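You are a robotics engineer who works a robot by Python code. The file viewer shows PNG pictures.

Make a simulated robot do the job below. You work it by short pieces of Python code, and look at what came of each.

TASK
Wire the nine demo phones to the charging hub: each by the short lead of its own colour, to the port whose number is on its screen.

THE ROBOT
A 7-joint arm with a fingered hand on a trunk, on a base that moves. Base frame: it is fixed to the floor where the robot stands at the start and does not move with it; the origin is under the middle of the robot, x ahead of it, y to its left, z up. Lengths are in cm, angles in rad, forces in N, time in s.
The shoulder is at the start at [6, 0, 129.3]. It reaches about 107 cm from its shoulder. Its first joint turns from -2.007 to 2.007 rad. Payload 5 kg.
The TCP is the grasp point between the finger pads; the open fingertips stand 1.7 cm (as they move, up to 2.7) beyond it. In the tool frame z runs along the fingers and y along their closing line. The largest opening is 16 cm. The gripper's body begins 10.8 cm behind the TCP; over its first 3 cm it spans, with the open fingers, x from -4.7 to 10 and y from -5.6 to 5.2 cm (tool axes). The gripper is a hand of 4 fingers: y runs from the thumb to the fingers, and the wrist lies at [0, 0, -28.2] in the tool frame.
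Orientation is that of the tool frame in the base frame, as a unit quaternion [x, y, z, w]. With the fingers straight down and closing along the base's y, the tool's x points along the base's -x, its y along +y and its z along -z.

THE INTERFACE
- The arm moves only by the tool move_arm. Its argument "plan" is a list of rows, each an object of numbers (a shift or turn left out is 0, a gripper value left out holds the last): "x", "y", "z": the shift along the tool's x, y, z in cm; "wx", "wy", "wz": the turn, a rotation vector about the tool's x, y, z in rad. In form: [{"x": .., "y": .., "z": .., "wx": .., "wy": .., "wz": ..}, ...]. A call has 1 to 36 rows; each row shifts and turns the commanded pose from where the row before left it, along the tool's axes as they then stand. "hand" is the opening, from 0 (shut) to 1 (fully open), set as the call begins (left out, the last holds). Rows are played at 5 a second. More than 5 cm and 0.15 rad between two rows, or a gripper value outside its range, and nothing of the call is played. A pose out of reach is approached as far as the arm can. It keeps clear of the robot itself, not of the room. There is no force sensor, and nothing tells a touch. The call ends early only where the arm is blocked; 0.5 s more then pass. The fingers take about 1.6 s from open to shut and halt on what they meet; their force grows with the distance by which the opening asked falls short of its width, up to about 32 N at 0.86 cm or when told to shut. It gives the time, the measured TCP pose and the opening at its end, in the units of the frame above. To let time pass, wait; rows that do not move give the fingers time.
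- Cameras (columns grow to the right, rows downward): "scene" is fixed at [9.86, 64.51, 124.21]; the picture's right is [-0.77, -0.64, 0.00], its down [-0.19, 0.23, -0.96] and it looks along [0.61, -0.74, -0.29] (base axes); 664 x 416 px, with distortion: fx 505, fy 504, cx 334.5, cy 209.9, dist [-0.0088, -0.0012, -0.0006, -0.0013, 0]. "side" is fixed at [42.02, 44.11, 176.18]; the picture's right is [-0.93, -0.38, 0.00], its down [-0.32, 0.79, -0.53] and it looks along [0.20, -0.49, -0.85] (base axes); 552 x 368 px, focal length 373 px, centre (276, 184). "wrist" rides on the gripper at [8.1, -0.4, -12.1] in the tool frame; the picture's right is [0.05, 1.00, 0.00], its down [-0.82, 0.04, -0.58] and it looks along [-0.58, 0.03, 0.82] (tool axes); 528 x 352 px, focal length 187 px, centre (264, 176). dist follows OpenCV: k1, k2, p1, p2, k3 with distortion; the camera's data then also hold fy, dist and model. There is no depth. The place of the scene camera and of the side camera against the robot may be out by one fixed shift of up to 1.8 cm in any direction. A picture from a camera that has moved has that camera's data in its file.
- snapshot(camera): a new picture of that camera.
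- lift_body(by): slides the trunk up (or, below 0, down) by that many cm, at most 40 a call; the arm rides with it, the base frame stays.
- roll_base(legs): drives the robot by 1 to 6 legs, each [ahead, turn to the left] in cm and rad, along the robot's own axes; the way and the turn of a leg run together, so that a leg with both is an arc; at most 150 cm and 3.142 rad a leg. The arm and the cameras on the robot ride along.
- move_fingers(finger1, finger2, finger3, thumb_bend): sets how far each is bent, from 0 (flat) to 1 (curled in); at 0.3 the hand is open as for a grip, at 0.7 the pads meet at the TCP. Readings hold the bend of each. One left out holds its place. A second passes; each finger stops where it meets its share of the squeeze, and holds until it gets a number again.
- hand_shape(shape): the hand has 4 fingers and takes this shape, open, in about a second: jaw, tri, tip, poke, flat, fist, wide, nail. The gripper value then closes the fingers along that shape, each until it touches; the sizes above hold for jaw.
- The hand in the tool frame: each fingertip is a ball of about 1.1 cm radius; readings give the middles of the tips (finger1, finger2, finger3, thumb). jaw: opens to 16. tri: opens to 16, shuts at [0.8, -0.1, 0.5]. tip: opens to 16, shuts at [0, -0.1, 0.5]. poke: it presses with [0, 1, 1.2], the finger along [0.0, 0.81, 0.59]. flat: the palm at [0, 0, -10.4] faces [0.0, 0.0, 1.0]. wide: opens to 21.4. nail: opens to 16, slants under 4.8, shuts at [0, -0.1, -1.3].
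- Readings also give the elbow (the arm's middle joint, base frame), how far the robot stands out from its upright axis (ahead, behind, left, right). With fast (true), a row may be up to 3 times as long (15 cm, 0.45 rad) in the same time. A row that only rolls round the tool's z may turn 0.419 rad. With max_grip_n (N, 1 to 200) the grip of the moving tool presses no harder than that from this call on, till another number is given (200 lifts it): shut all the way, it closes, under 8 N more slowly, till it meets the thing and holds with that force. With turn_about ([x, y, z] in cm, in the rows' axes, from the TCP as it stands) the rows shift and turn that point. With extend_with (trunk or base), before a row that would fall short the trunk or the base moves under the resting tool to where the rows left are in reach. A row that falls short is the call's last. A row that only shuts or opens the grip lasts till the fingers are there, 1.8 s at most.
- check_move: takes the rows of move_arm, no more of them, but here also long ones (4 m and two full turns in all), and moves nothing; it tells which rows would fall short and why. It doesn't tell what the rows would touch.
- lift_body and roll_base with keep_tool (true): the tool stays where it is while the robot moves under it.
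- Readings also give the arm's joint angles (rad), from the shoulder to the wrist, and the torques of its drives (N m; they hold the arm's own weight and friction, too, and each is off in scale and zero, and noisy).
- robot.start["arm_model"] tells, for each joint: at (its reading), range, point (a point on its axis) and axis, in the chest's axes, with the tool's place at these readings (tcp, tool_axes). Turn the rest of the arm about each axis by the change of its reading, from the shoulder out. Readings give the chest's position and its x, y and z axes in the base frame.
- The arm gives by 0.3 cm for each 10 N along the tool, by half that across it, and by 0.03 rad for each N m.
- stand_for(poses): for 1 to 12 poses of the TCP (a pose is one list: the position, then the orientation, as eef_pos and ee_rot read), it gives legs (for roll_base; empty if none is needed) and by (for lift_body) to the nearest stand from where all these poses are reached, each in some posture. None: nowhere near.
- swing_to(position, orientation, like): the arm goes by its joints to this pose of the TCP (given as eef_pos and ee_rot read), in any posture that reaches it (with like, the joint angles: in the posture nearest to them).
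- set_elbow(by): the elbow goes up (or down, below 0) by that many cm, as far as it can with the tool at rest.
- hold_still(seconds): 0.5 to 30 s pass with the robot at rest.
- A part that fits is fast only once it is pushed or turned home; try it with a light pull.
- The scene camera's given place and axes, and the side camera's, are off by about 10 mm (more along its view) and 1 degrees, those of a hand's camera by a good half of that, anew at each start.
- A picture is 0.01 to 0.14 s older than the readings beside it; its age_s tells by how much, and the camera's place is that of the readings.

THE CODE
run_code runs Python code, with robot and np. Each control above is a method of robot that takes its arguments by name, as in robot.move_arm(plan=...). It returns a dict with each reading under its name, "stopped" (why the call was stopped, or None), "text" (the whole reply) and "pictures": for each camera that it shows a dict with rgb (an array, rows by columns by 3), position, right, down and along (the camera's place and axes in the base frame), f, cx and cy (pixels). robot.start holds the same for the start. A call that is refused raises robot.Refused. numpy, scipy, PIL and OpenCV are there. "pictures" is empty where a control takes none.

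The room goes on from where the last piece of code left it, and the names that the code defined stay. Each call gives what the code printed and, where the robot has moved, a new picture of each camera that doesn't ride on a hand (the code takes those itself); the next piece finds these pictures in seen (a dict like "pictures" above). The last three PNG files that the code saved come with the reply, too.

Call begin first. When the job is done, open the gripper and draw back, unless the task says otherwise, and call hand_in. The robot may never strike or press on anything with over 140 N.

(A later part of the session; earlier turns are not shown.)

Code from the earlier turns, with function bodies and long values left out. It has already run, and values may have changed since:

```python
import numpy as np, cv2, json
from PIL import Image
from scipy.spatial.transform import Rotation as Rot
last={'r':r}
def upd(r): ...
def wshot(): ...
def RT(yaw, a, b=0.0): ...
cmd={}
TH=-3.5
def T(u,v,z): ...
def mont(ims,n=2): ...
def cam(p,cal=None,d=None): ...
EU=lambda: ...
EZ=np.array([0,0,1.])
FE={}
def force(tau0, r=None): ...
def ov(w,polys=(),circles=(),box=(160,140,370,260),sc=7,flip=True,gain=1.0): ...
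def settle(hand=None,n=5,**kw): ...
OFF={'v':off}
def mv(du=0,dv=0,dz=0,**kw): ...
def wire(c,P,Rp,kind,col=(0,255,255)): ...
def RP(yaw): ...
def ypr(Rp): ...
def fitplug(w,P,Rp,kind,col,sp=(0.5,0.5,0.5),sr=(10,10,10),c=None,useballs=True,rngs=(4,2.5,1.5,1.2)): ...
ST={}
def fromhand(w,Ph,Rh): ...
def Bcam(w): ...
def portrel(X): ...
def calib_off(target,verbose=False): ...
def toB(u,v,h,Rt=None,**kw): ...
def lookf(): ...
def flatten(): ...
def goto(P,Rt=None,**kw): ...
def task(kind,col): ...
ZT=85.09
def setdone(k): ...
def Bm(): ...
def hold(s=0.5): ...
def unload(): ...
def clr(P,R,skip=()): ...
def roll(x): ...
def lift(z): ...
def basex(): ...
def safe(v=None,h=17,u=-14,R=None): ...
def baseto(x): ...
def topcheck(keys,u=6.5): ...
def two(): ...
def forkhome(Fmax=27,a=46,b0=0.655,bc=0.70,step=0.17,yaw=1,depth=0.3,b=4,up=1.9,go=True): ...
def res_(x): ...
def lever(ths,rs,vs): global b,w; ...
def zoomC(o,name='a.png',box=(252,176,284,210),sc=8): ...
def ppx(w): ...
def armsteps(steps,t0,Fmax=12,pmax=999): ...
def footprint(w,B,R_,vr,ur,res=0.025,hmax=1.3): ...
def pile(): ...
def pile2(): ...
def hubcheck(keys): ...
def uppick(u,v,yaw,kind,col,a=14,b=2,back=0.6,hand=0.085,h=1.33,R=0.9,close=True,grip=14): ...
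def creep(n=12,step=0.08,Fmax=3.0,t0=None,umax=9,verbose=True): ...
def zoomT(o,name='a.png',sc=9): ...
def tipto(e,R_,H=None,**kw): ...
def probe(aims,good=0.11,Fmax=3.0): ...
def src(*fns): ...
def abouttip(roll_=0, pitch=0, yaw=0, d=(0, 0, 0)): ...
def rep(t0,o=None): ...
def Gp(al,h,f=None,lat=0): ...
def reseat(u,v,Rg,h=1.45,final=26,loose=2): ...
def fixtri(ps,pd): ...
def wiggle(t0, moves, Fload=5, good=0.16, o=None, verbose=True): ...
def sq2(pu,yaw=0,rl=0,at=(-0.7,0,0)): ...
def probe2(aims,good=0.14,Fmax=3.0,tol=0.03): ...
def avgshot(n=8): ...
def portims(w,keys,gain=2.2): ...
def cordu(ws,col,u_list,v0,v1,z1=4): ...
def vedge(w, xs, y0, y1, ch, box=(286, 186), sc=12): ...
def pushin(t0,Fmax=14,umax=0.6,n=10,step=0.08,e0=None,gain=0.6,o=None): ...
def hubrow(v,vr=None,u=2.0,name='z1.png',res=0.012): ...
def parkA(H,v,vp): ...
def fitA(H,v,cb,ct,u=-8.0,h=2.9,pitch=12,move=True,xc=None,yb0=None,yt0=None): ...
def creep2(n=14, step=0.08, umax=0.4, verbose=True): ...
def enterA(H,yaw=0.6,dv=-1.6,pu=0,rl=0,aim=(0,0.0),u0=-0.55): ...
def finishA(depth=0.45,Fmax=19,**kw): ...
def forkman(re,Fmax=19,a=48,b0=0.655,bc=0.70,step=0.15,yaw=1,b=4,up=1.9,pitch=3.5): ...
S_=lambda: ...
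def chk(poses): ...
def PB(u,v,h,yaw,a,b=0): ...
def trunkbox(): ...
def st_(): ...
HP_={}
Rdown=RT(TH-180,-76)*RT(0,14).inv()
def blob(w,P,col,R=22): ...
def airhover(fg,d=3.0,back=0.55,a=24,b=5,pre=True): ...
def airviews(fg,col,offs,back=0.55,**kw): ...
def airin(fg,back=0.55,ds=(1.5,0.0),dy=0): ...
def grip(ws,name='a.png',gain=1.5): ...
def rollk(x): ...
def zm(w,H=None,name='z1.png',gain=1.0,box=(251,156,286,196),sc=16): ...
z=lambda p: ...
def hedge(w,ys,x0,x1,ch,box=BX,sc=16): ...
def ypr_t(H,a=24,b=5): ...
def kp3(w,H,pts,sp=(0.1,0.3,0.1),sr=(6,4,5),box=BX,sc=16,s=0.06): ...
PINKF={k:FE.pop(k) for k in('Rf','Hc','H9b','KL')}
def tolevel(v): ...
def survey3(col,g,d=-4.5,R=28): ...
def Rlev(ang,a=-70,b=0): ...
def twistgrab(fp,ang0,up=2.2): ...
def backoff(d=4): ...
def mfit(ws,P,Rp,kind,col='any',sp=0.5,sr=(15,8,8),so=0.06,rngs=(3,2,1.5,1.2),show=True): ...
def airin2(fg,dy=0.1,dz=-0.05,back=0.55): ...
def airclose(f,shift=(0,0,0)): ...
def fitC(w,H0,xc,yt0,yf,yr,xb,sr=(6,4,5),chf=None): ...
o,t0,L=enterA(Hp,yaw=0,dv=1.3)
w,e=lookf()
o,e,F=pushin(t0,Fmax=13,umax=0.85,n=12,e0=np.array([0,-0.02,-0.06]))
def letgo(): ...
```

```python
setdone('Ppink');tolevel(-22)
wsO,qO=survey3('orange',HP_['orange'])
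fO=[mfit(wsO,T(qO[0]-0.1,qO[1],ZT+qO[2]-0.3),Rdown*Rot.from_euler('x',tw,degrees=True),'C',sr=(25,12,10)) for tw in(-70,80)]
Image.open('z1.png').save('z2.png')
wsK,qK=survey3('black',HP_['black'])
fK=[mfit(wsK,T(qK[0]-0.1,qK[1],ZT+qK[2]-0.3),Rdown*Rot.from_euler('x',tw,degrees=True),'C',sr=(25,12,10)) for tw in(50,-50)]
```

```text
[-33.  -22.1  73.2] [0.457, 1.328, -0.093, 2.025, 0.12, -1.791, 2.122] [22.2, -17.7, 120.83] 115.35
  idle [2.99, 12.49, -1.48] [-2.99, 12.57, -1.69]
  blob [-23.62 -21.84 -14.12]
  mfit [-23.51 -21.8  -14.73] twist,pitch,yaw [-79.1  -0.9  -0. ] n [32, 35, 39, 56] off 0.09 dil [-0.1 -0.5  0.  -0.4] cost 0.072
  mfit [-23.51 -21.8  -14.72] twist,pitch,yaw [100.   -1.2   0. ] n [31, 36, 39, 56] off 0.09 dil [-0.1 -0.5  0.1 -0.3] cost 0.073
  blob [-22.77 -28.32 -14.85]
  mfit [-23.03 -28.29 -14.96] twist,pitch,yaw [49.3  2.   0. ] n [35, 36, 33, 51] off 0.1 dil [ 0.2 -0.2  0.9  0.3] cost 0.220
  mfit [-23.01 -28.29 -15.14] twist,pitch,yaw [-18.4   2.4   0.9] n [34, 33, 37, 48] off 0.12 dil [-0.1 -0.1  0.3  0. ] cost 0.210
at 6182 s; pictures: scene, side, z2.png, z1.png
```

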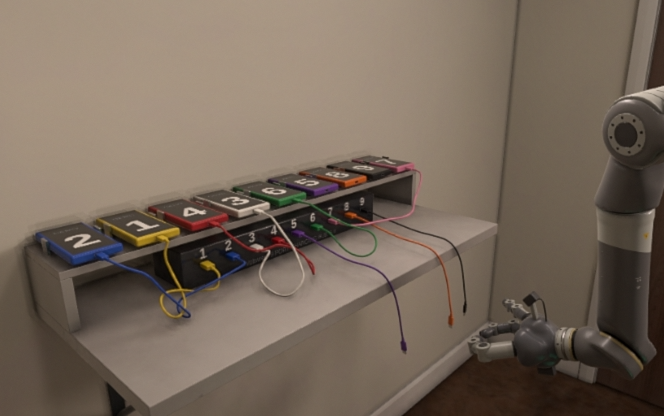

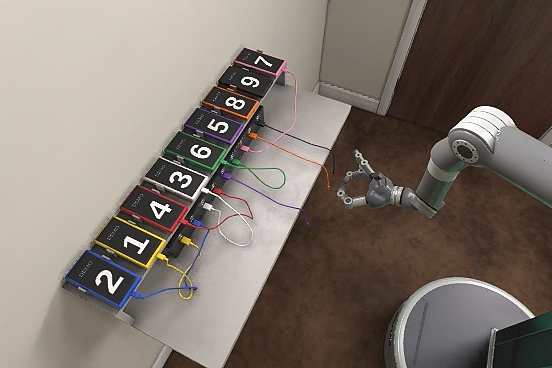

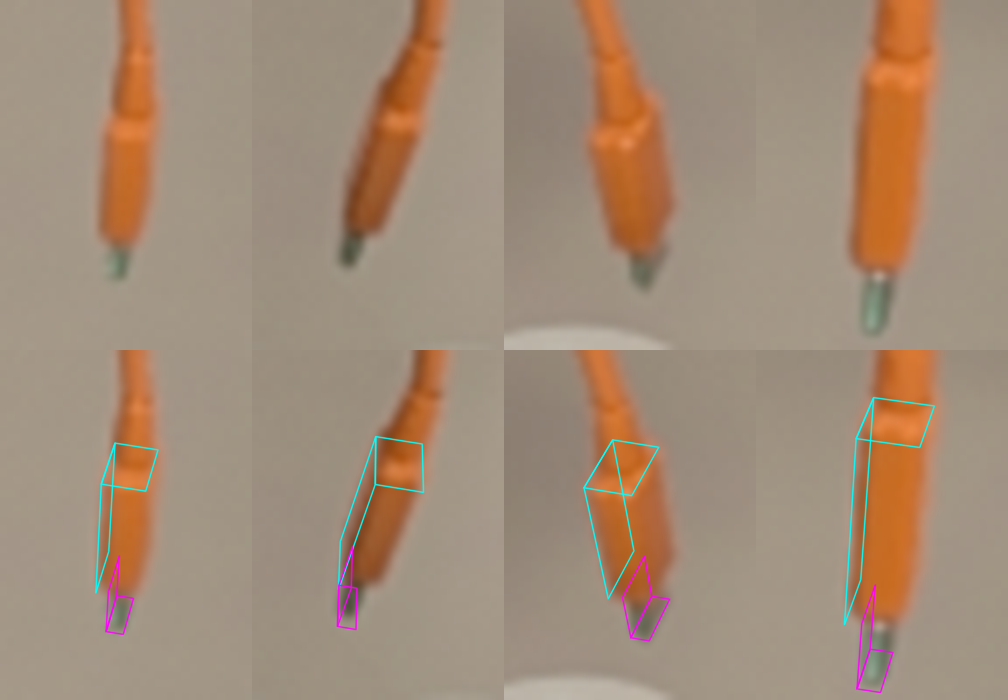

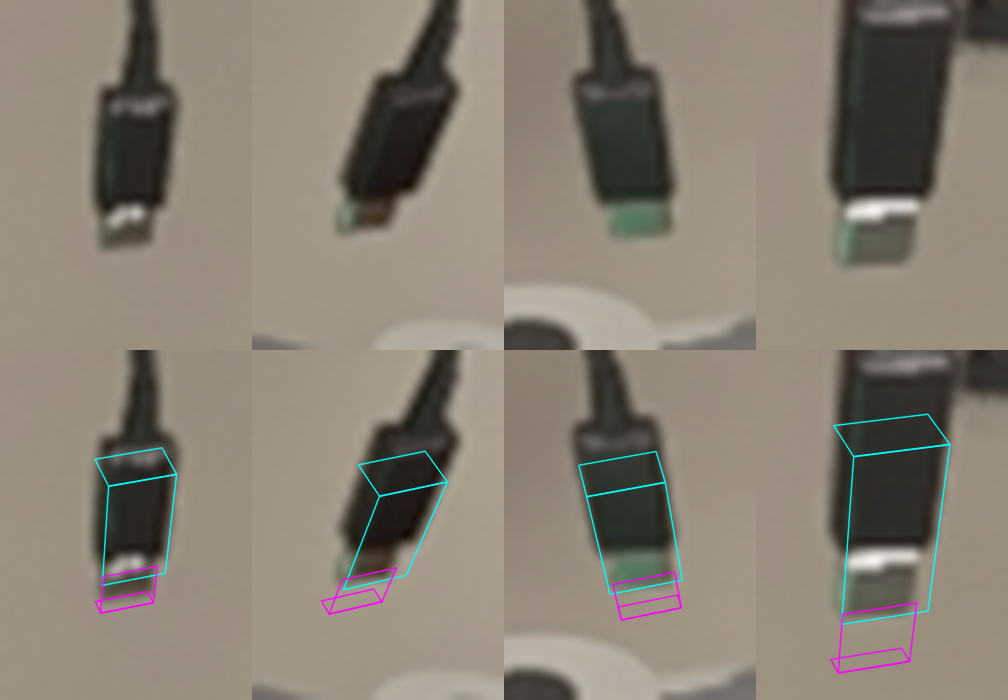

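```python
forange=fO[0];task('C','black')
fg=mfit(wsK,T(-23.1,-28.3,ZT-14.52),Rdown*Rot.from_euler('x',-12,degrees=True),'C',sp=0.3,sr=(12,8,8),rngs=(3,3,2.5,2,1.5,1.2))
```

```text
mfit [-23.11 -28.28 -14.49] twist,pitch,yaw [-10.8  -0.2   0.2] n [37, 39, 39, 61] off 0.05 dil [ 0.1 -0.1  0.3  0.2] cost 0.043
at 6182 s; pictures: z1.png
```

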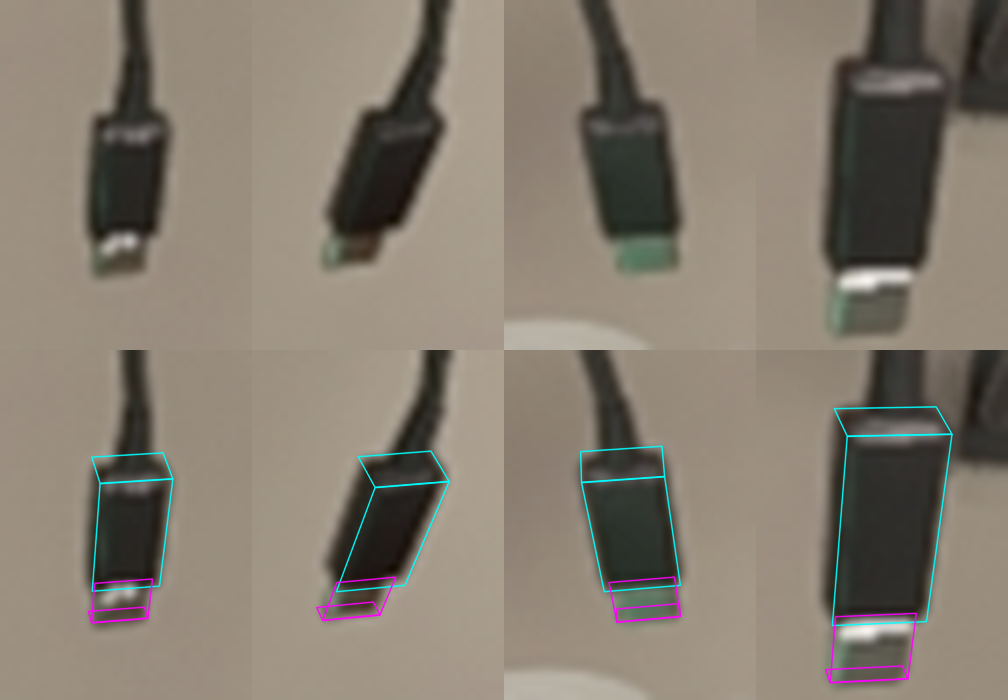

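```python
w=airhover(fg);f=airin2(fg,dy=0.12,dz=-0.08,back=0.62)
```

```text
B in plug frame [-0.67 -0.07  3.02] [0.396, 1.37, -0.274, 1.716, -0.171, -1.468, 2.271]
  B in plug frame [-0.4   0.1   2.94] [0.396, 1.374, -0.274, 1.71, -0.173, -1.466, 2.271]
  B [-0.61  0.06  1.46]
  B [-0.45  0.12 -0.14]
  refit [ 0.   -0.06  0.18 -1.6   0.28 -0.53] 38 B [-0.45  0.19 -0.31]
at 6194 s; pictures: scene, side, a.png
```

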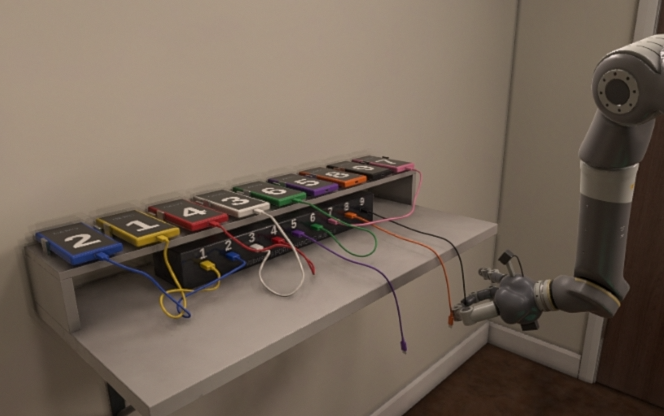

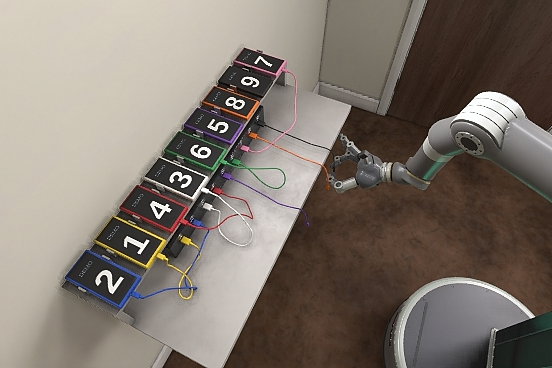

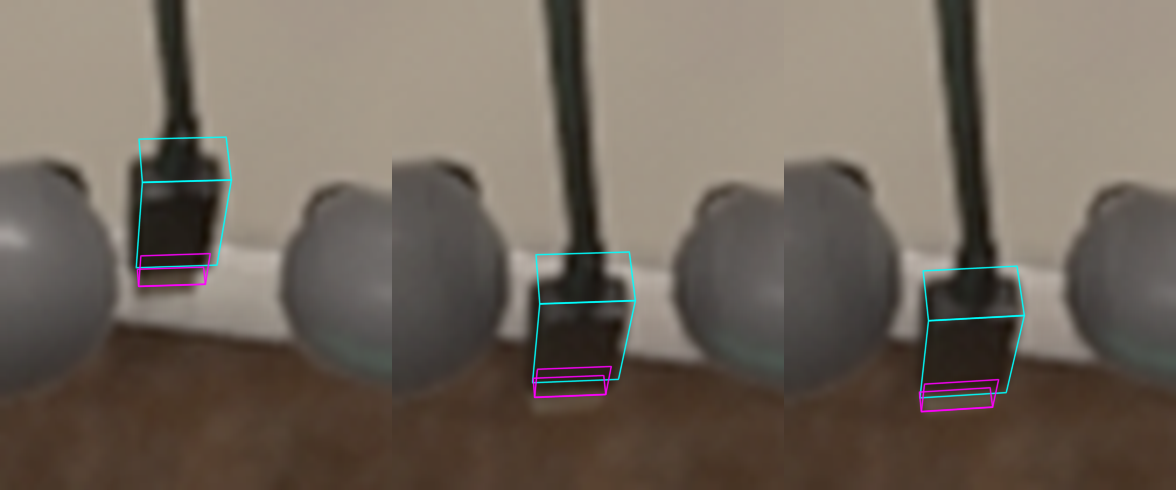

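```python
def aircheck(f,shift):
    goto(cmd['P']+f[1].apply(shift),check=False,pad=1,step=0.3);hold();w=avgshot(3);c=cam(w)
    g_=fitplug(w,f[0],f[1],'C','any',sp=(0.02,0.2,0.2),sr=(5,2,3),rngs=(2.5,2,1.5,1.2));print('  refit',g_[2]['dx'].round(2),g_[2]['n'],'B',g_[1].inv().apply(Bcam(w)-g_[0]).round(2))
    Image.fromarray(mont([ov(w,box=(240,135,296,205),sc=7,gain=1.4,flip=False),ov(w,wire(c,*g_[:2],'C'),box=(240,135,296,205),sc=7,gain=1.4,flip=False)],2)).save('a.png');return g_
f=aircheck(f,(-0.1,-0.13,0.28))
```

```text
refit [-0.    0.05 -0.04 -2.28  0.05  0.4 ] 36 B [-0.83  0.07  0.13]
at 6196 s; pictures: scene, side, a.png
```

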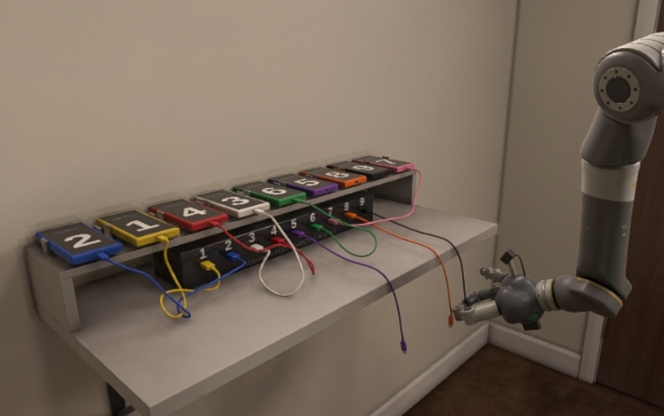

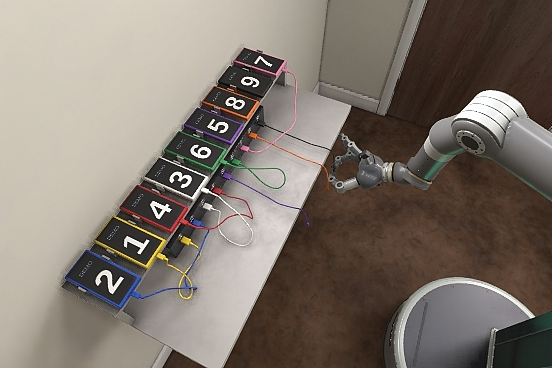

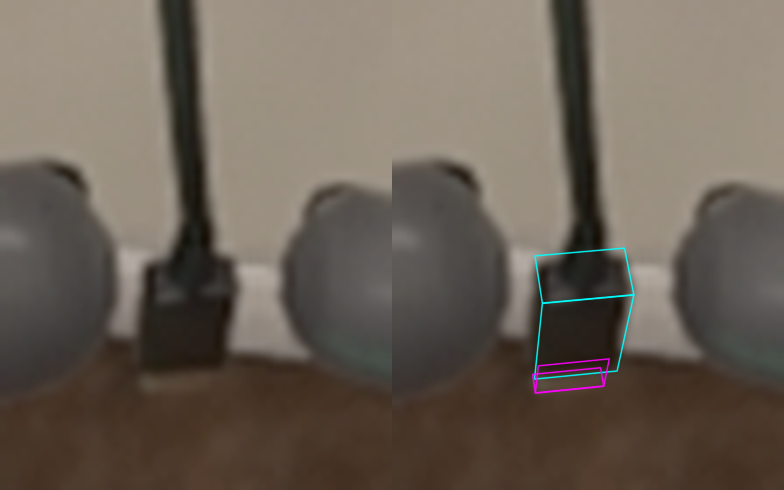

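```python
lift(-0.27);roll(0.16);f=aircheck(f,(0,0,0))
```

```text
refit [ 0.    0.01  0.03 -0.05  0.08 -0.21] 38 B [-0.46  0.12 -0.05]
at 6198 s; pictures: scene, side, a.png
```

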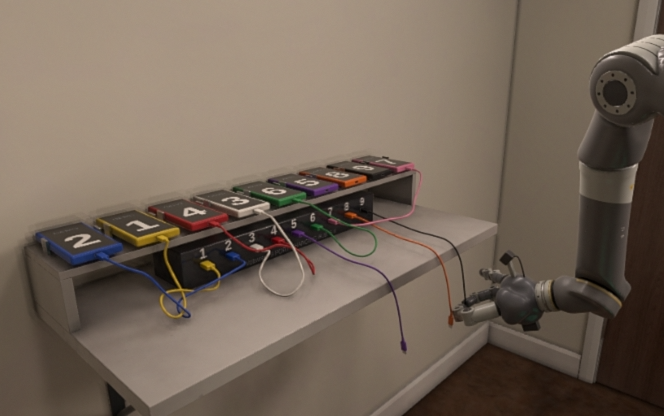

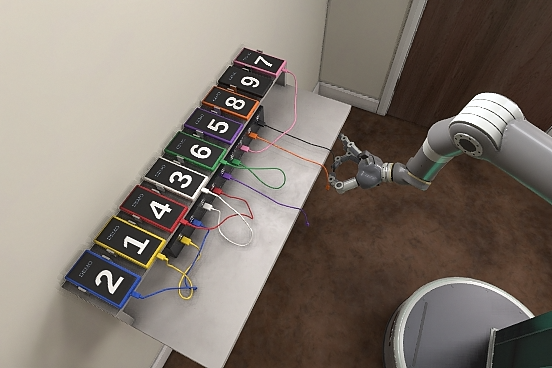

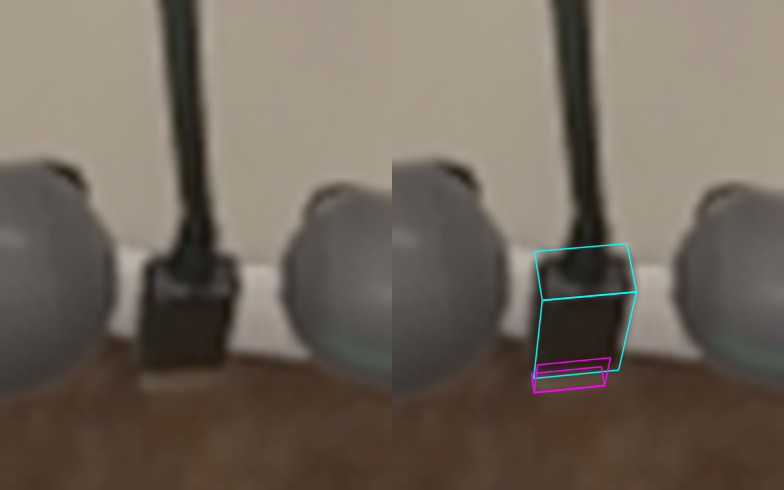

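```python
lift(0.08);Hk0,W0=airclose(f)
```

```text
B [-0.62  0.11 -0.12]
[[3.02, 11.45, -0.53], [-0.02, 1.31, -1.22], [-3.04, 11.13, -0.37], [0.01, -1.66, -1.37]]
  idle [3.04, 12.25, -1.42] [-2.93, 12.34, -1.52]
[[3.04, 12.25, -1.42], [-0.05, 1.18, -1.23], [-2.93, 12.34, -1.52], [0.02, -1.51, -1.47]]
[-0.62 -0.07 -1.19] [-4.   0.2 -0.5]
at 6208 s; pictures: scene, side, a.png
```

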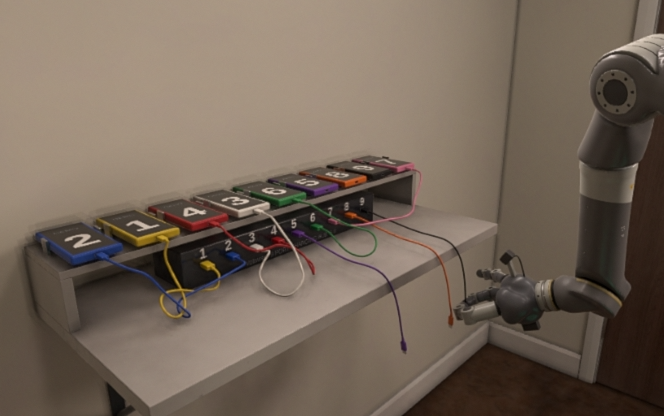

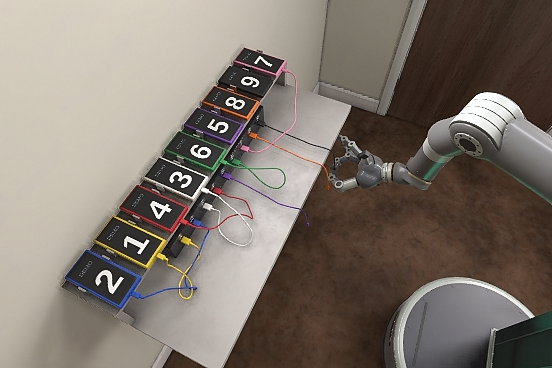

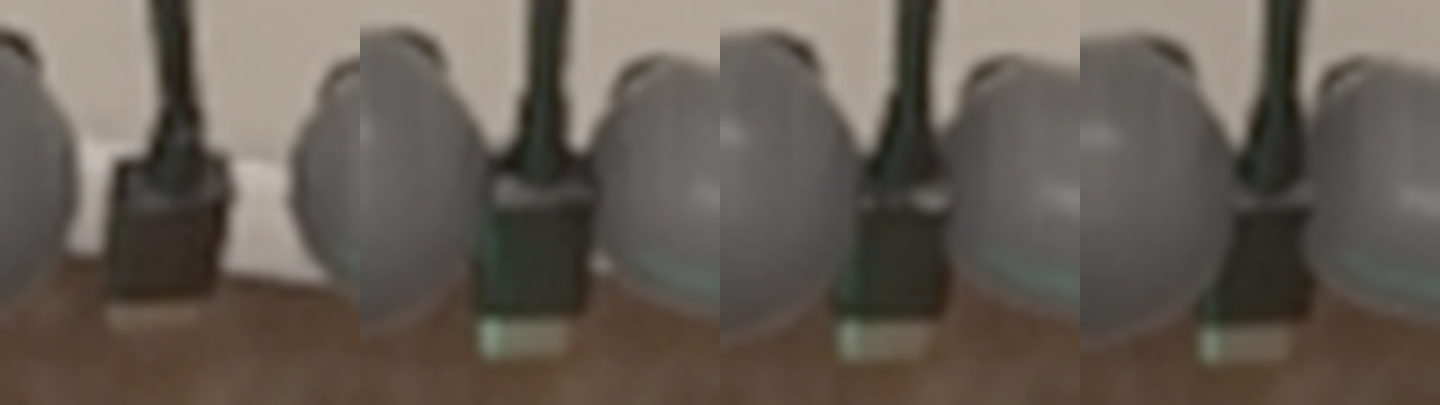

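```python
ST['H']=Hk0
def raiseup(v,v2):
    goto(cmd['P']-3*EU()+1.5*EZ,step=1,pad=0)
    for q in [(-28.5,v,-9.5,-182,-62),(-29,v,-5,-180,-45)]: toB(*q[:3],RT(TH+q[3],q[4]),step=1.2,rstep=0.08)
    st_();w1=wshot()
    for q in [(-29,v,1,-180,-20),(-27,v,8,-170,14),(-24,v2,12,-130,20)]:
        toB(*q[:3],RT(TH+q[3],q[4],3),step=1.2,rstep=0.08);st_()
    Image.fromarray(np.hstack([w1['rgb'],wshot()['rgb']])).save('a.png')
raiseup(-27.5,-27)
```

```text
[-29.  -27.5  80.1] [0.188, 0.972, -0.41, 1.998, -0.506, -0.915, 2.377] [21.22, -8.15, 134.41] 115.62
   [-29.  -27.6  85.8] [0.846, 0.812, 0.508, 1.812, -0.897, 0.387, 1.702] [9.32, -21.66, 139.78] 115.62
   [-26.9 -27.5  93. ] [0.567, 1.0, 0.442, 1.121, -0.995, 1.585, 0.899] [17.92, -17.45, 133.51] 115.62
   [-24.  -27.   97.1] [0.476, 0.967, 0.442, 1.094, -1.185, 1.625, 0.323] [18.84, -14.52, 134.81] 115.63
at 6219 s; pictures: scene, side, a.png
```

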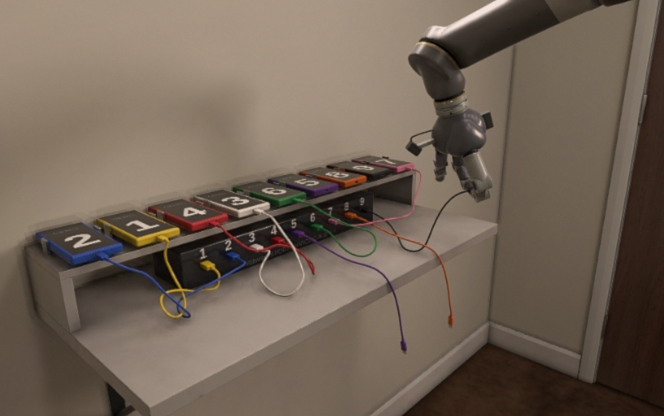

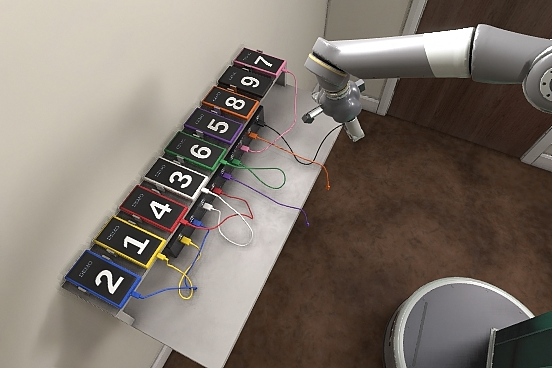

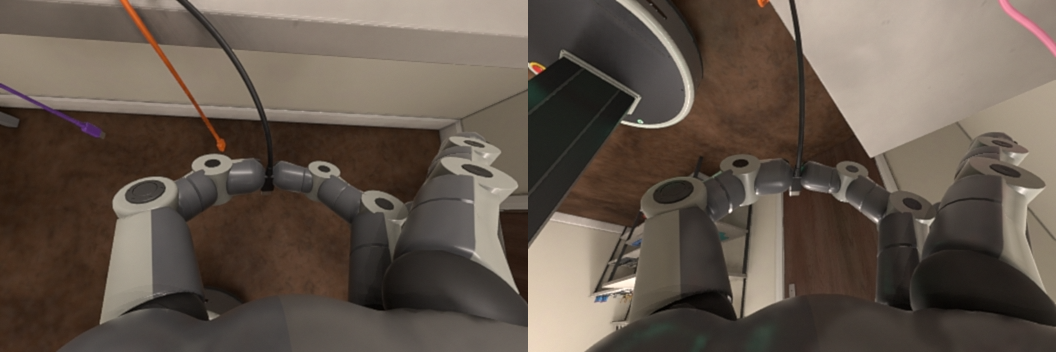

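```python
def facewall(v,vfit,H0,a=24,b=5):
    for q in [(-21,v,13,-90,20),(-19,v,13,-45,22)]: toB(*q[:3],RT(TH+q[3],q[4],3),step=1.2,rstep=0.08)
    r=upd(robot.set_elbow(by=-4));st_();assert last['r']['joint angles'][2]>0.3
    toB(-19,v,13.5,RT(TH-15,24,5),step=1.2,rstep=0.08)
    r=upd(robot.set_elbow(by=float(min(-1,122-last['r']['elbow'][2]))));rollk(-basex());st_()
    toB(-19,vfit,12.5,RT(TH,10,b),step=1.2,rstep=0.08,pad=1);hold();wl=avgshot(8)
    toB(-12.5,vfit,13.0,RT(TH,a,b),step=1.2,rstep=0.08,pad=1);hold()
    w=calib_off(None);print(OFF['v'],w.get('ob'));w=avgshot(10);ST['wb']=w
    Image.fromarray(np.hstack([ov(x,box=(251,156,286,196),sc=16,gain=1.3) for x in (w,wl)]+[ov(w,wire(cam(w),*fromhand(w,*H0),'C'),box=(251,156,286,196),sc=16,gain=1.3)])).save('z1.png')
    Image.fromarray(cv2.resize(w['rgb'][::-1,::-1],None,fx=2,fy=2,interpolation=cv2.INTER_CUBIC)).save('a.png');return w,wl
w,wl=facewall(-27.5,-25.5,Hk0,a=21)
```

```text
[-18.9 -27.5  98.1] [0.929, 1.012, 1.052, 1.447, -1.6, 1.185, -0.641] [10.5, -24.78, 134.69] 115.61
  rollk None -0.28
   [-19.4 -27.9  98.6] [1.628, 1.388, 1.649, 2.073, -2.012, 1.41, -1.145] [6.89, -38.26, 122.94] 115.66
[-0.04 -0.03  0.02] ['H5', 'H6', 'Porange', 'Dorange', 'Pblack', 'Dblack']
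at 6237 s; pictures: scene, side, z1.png, a.png
```

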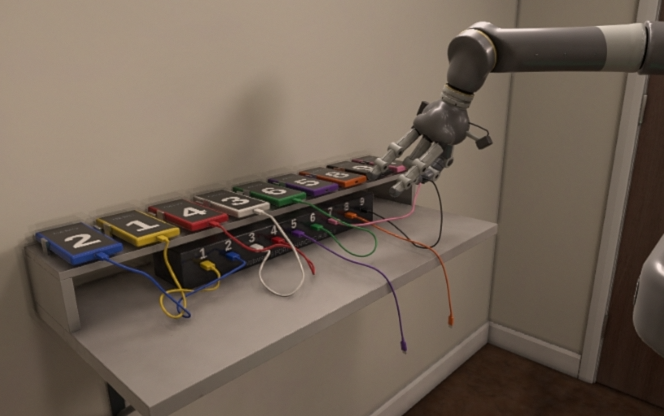

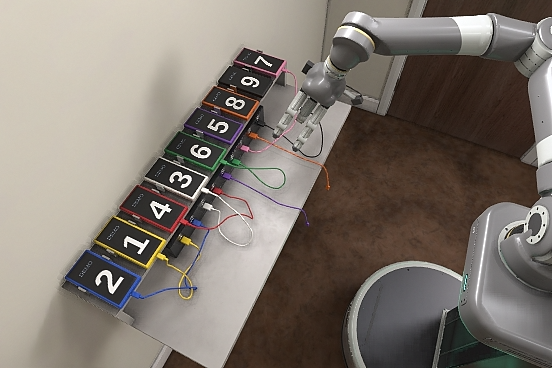

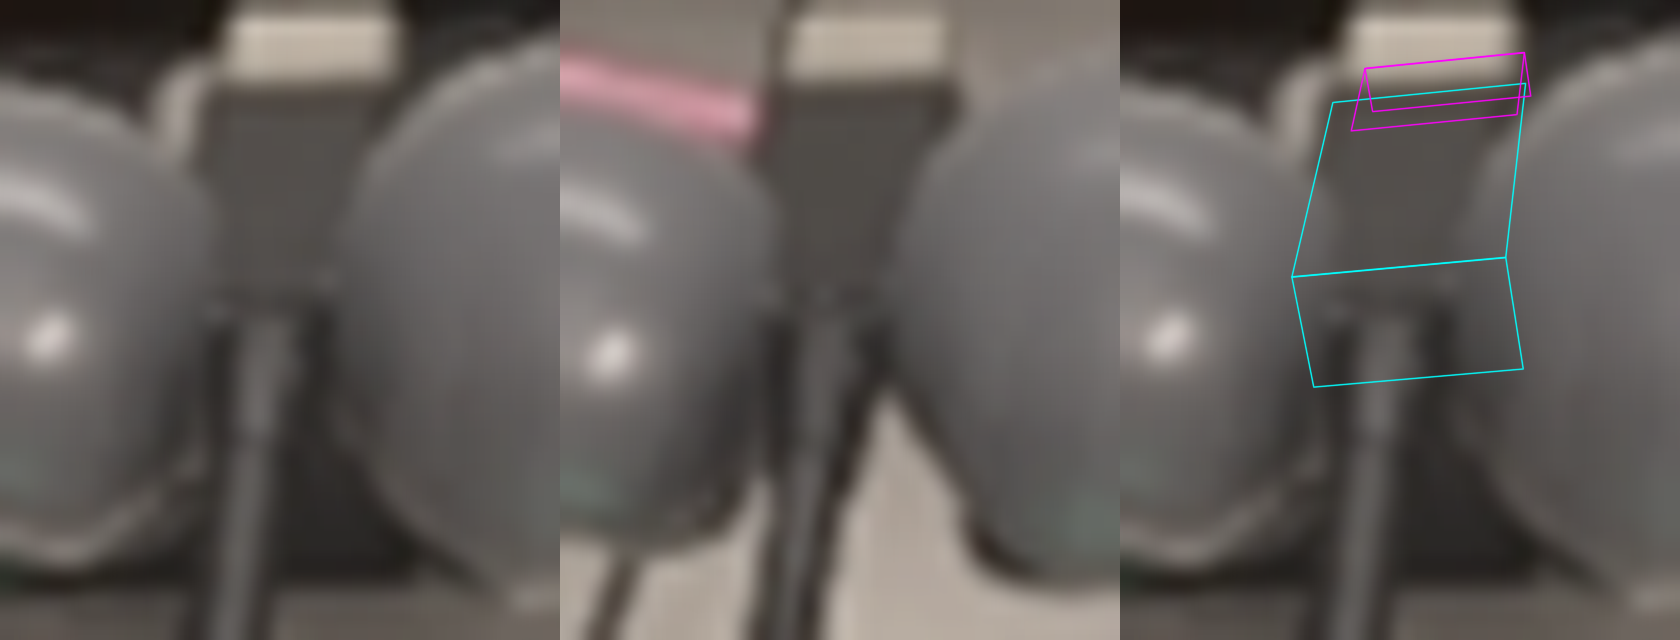

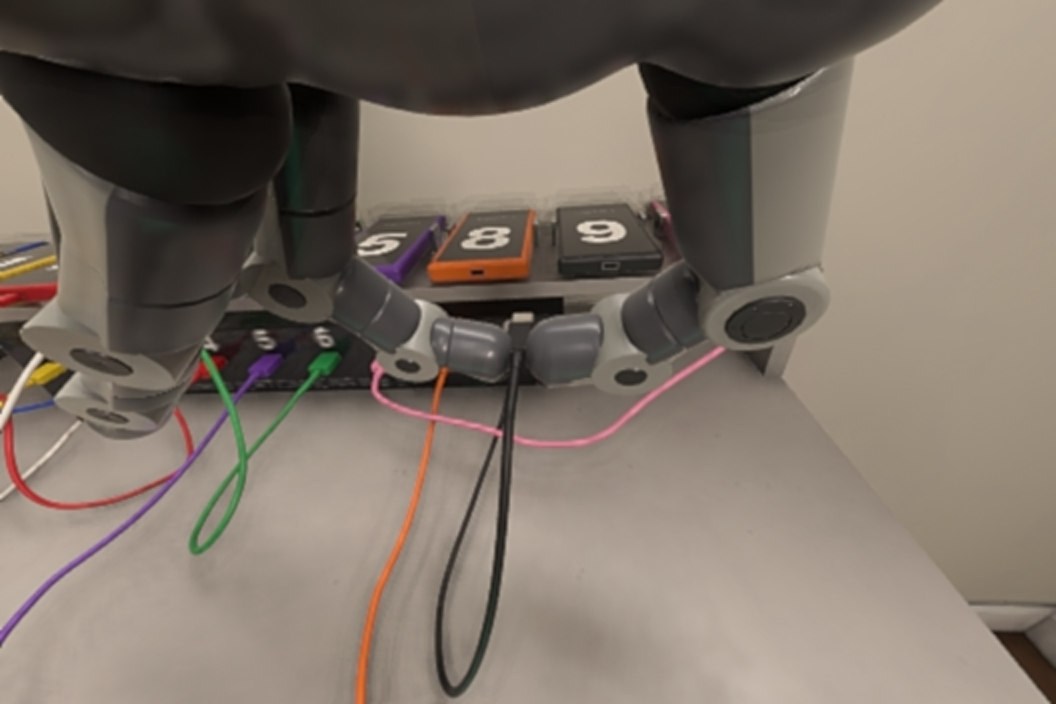

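```python
H0=(Hk0[0]+np.array([0.03,0,-0.03]),RT(0,24,5).inv()*Rot.from_euler('xyz',[0,-9,-1.5],degrees=True))
Hk=fitC(w,H0,312,13,82,298,270,chf=(1,1,1),sr=(6,6,5))
zm(w,Hk,box=(251,158,286,198),gain=1.5)
Rt=RP(0)*Hk[1].inv();print(np.round(ypr(Rt*RT(0,0).inv()),1));Lt=1.56
print(clr(ST['port']+0.72*EU()-Rt.apply(Hk[0]+Hk[1].apply([Lt,0,0])),Rt))
```

```text
tip [8.1 7.9 7.9 8.1 7.6 7.2 7.2 6.9 7.2] slope -0.70
  sides 231.0 392.7
  front 79.2
  kp dx [0.03 0.07 0.02] rpy [  1.1 -10.8  -1.9] res [-0.   -0.   -0.    0.42 -0.14 -0.  ]
   [-0.62  0.   -1.22]
[-0.  13.2  4.3]
{'shelf/thumb': 0.64, 'phones/f3': 0.09}
at 6237 s; pictures: z1.png
```

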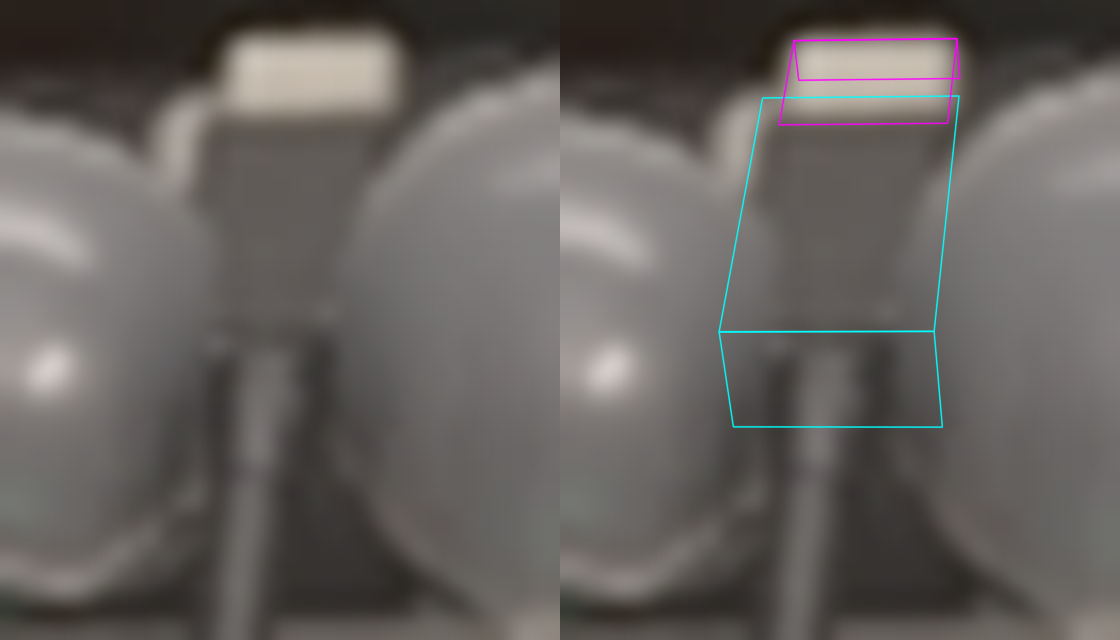

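```python
task('C','black');ST['H']=Hk;ST['wb']=w;flatten()
tipto((-6,1.3,1.6),Rt,step=1.0)
o,t0,L=enterA(Hk,yaw=0,dv=1.3);print(portrel(Bcam(o[-1])).round(2),o[-1].get('ob'))
```

```text
idle [3.01, 12.63, -1.51] [-3.01, 12.59, -1.74]
  sq [-1.98  1.22  0.18] [-0.2 -0.1 -0.2] tool [-0.2 13.   4.2] {'phones/f3': 0.24}
  sq [-0.91  1.37  0.01] [-0.2 -0.2 -0.3] tool [-0.2 13.   4.1] {'phones/f3': 0.05}
  fine Mm [-0.52  1.28  0.04]
   [-0.37 1.27 -0.04|-1] [-0.35 1.27 -0.05|-1] [-0.23 1.27 -0.04|1] [-0.13 1.28 -0.04|1] [-0.05 1.29 -0.04|1] [0.02 1.30 -0.03|1] [0.04 1.29 -0.06|3] [0.04 1.29 -0.07|4]
  fine rlll [-0.29 -0.03  0.03]
   [-0.15 -0.03 0.00|2] [-0.07 -0.02 0.03|2] [-0.03 -0.02 0.05|2] [0.04 -0.03 0.05|4] [0.09 -0.03 0.03|3] [0.12 -0.04 -0.00|5] [0.13 -0.04 -0.05|5] [0.14 -0.04 -0.00|4]
  slip [-0.4 -0.3 -0.1] [-0.2 -0.1 -0.2] {'shelf/thumb': 1.15, 'phones/f3': 0.03}
[-2.01 -0.11 -0.05] ['H8', 'Dblack', 'H9']
at 6263 s; pictures: scene, side, a.png
```

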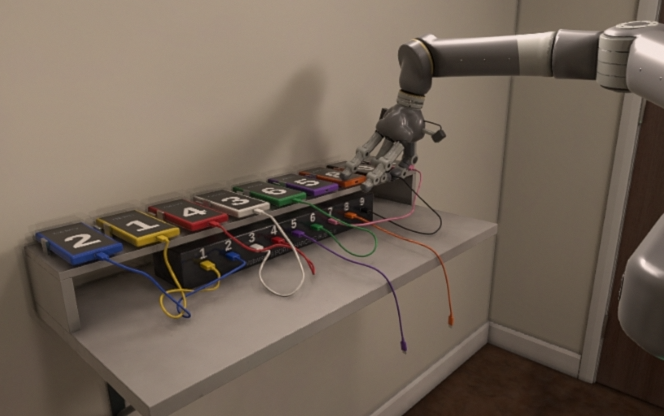

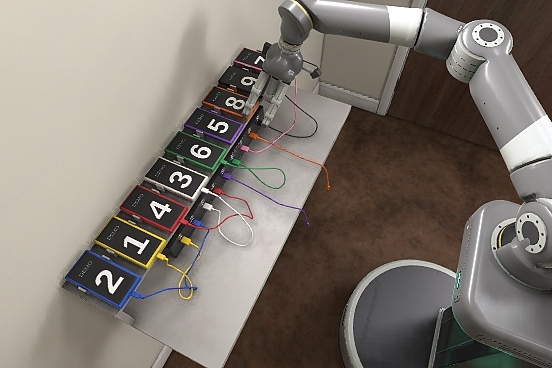

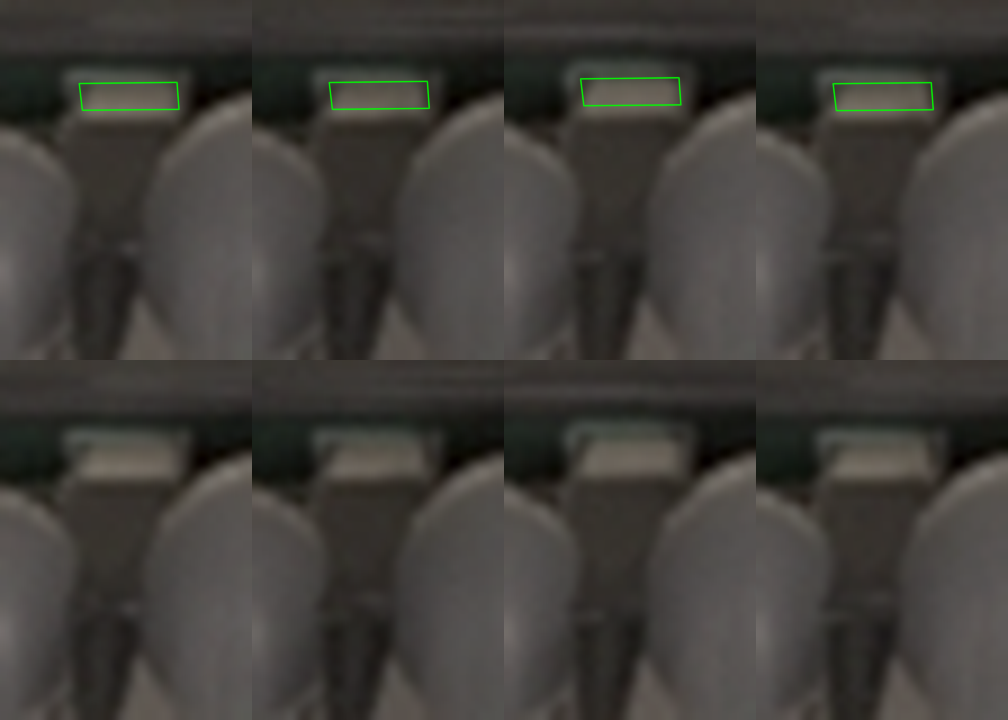

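```python
o,e,F=pushin(t0,Fmax=12,umax=0.85,n=14,e0=np.array([0,-0.03,-0.02]));zoomT(o[-4:]);print(portrel(Bcam(o[-1])).round(2));print(hold()['fingertips'])
```

```text
0.12 -0.04 -0.01 | F 3.3 -0.2 -1.4 | slip 0.0 -0.1 -0.1
  0.11 -0.03 -0.02 | F 5.5 -0.4 -1.7 | slip 0.1 -0.1 -0.1
  0.13 -0.06 -0.01 | F 7.0 -0.4 -1.2 | slip -0.3 -0.3 -0.0
  0.17 -0.05 -0.01 | F 8.5 -1.1 -1.2 | slip -0.4 -0.5 -0.1
  0.28 -0.07 0.02 | F 10.2 -0.7 -0.4 | slip -0.6 -0.6 -0.0
  0.31 -0.06 0.00 | F 8.9 -0.7 -0.0 | slip -0.6 -0.6 -0.0
  0.32 -0.06 0.00 | F 11.3 -0.6 -1.5 | slip -0.6 -0.6 0.0
  0.35 -0.06 -0.01 | F 14.7 -1.1 -2.3 | slip -0.7 -0.5 0.1
[-1.8  -0.11 -0.05]
[[3.01, 12.63, -1.51], [-0.05, 1.18, -1.23], [-3.01, 12.59, -1.74], [0.02, -1.51, -1.47]]
at 6267 s; pictures: scene, side, a.png
```

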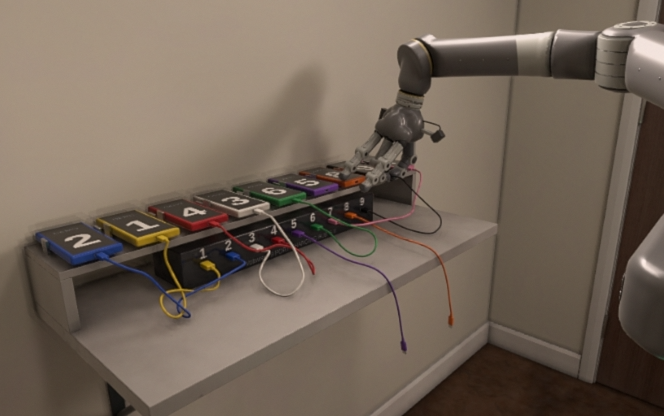

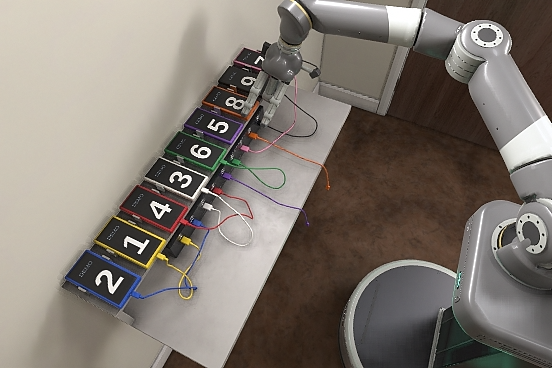

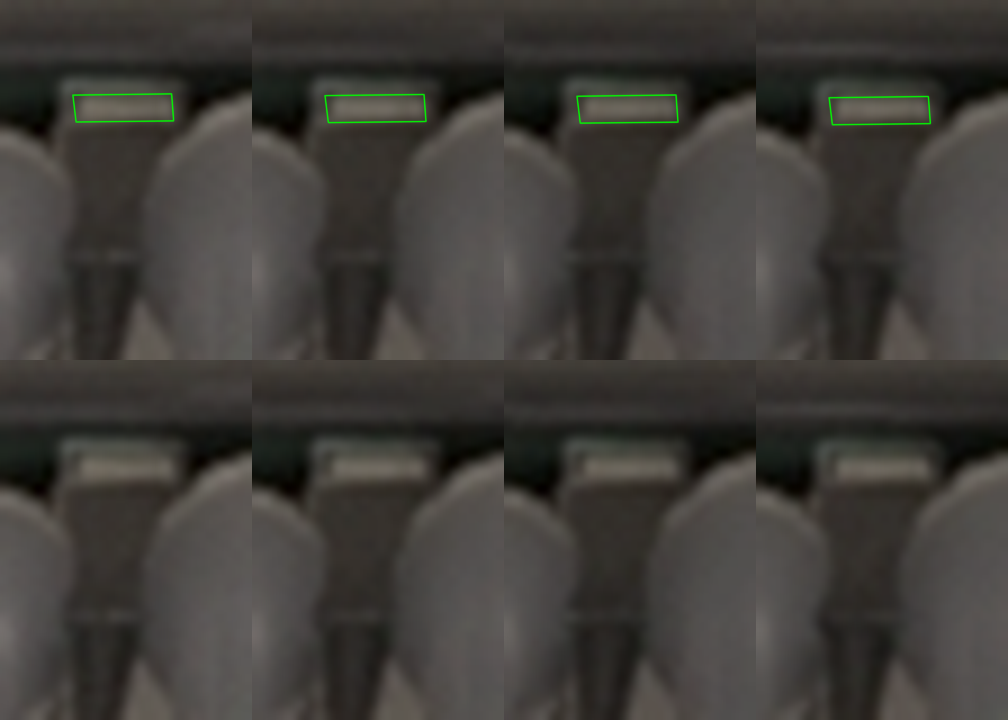

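```python
o,e,F=pushin(t0,Fmax=16.5,umax=0.82,n=8,e0=np.array([0,-0.03,0.0]));zoomT(o[-4:]);print(portrel(Bcam(o[-1])).round(2));print(last['r']['fingertips'])
```

```text
0.37 -0.05 -0.01 | F 13.1 0.5 -0.5 | slip -0.7 -0.6 0.1
  0.42 -0.02 -0.03 | F 14.5 0.9 -0.9 | slip -0.7 -0.6 0.2
  0.46 -0.00 -0.05 | F 15.5 0.6 -2.0 | slip -0.7 -0.6 0.1
  0.68 -0.00 -0.06 | F 11.1 0.7 -1.1 | slip -1.1 -0.5 0.1
  0.79 -0.01 -0.06 | F 12.1 -1.3 -0.9 | slip -1.5 -0.5 0.2
  0.82 -0.02 -0.02 | F 12.5 -0.7 -1.4 | slip 3.0 -0.5 0.2
[-1.33 -0.08 -0.07]
[[3.01, 12.63, -1.51], [-0.05, 1.18, -1.23], [-3.01, 12.59, -1.74], [0.02, -1.51, -1.47]]
at 6269 s; pictures: scene, side, a.png
```

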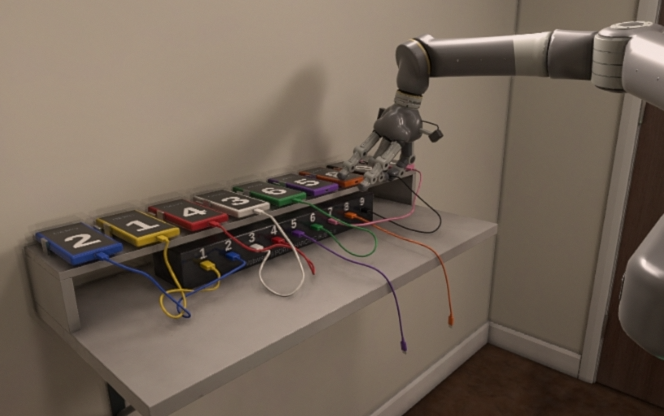

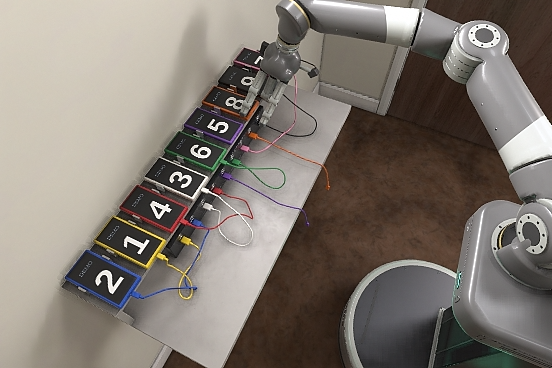

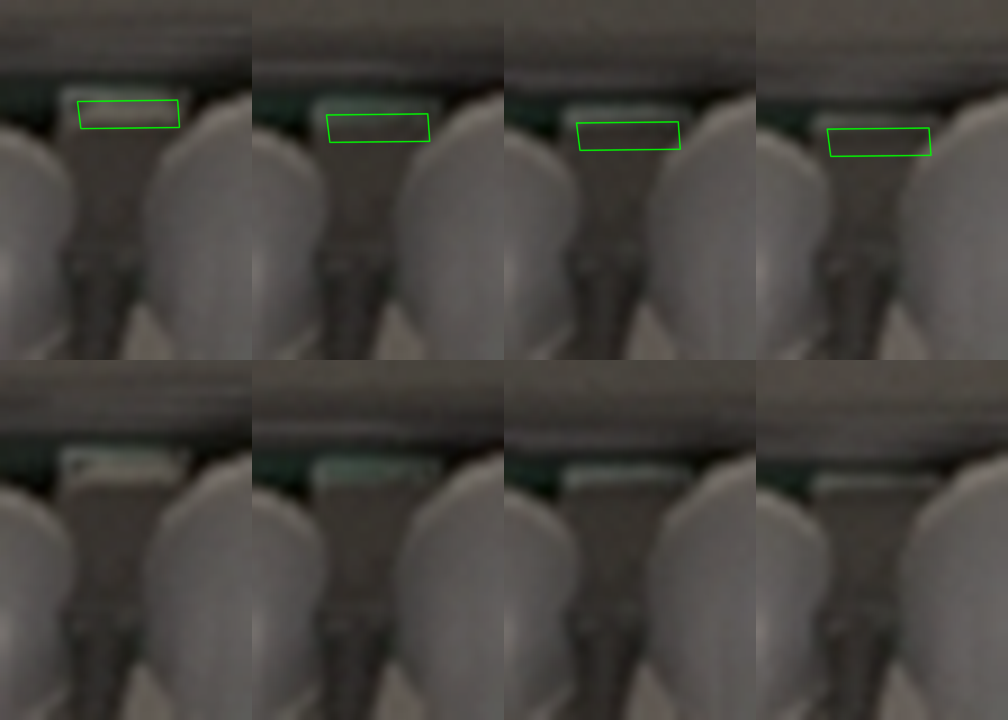

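```python
o,e,F=pushin(t0,Fmax=15,umax=0.9,n=2,e0=np.array([0,-0.02,-0.03]))
letgo();topcheck(['Pblack','Ppink'])
im=np.array(Image.open('z1.png'));Image.fromarray(np.uint8(255*(im/255.)**0.6)).save('z1.png')
```

```text
0.84 -0.01 -0.03 | F 13.7 0.3 0.2 | slip 3.0 -0.9 0.1
  0.89 -0.01 -0.03 | F 15.9 -0.3 -0.1 | slip -2.5 -1.4 -0.1
[4.9 0.9 0.5]
  idle [3.01, 12.45, -1.45] [-2.93, 13.16, -2.07]
Pblack None
Ppink None
at 6291 s; pictures: scene, side, a.png, z1.png
```

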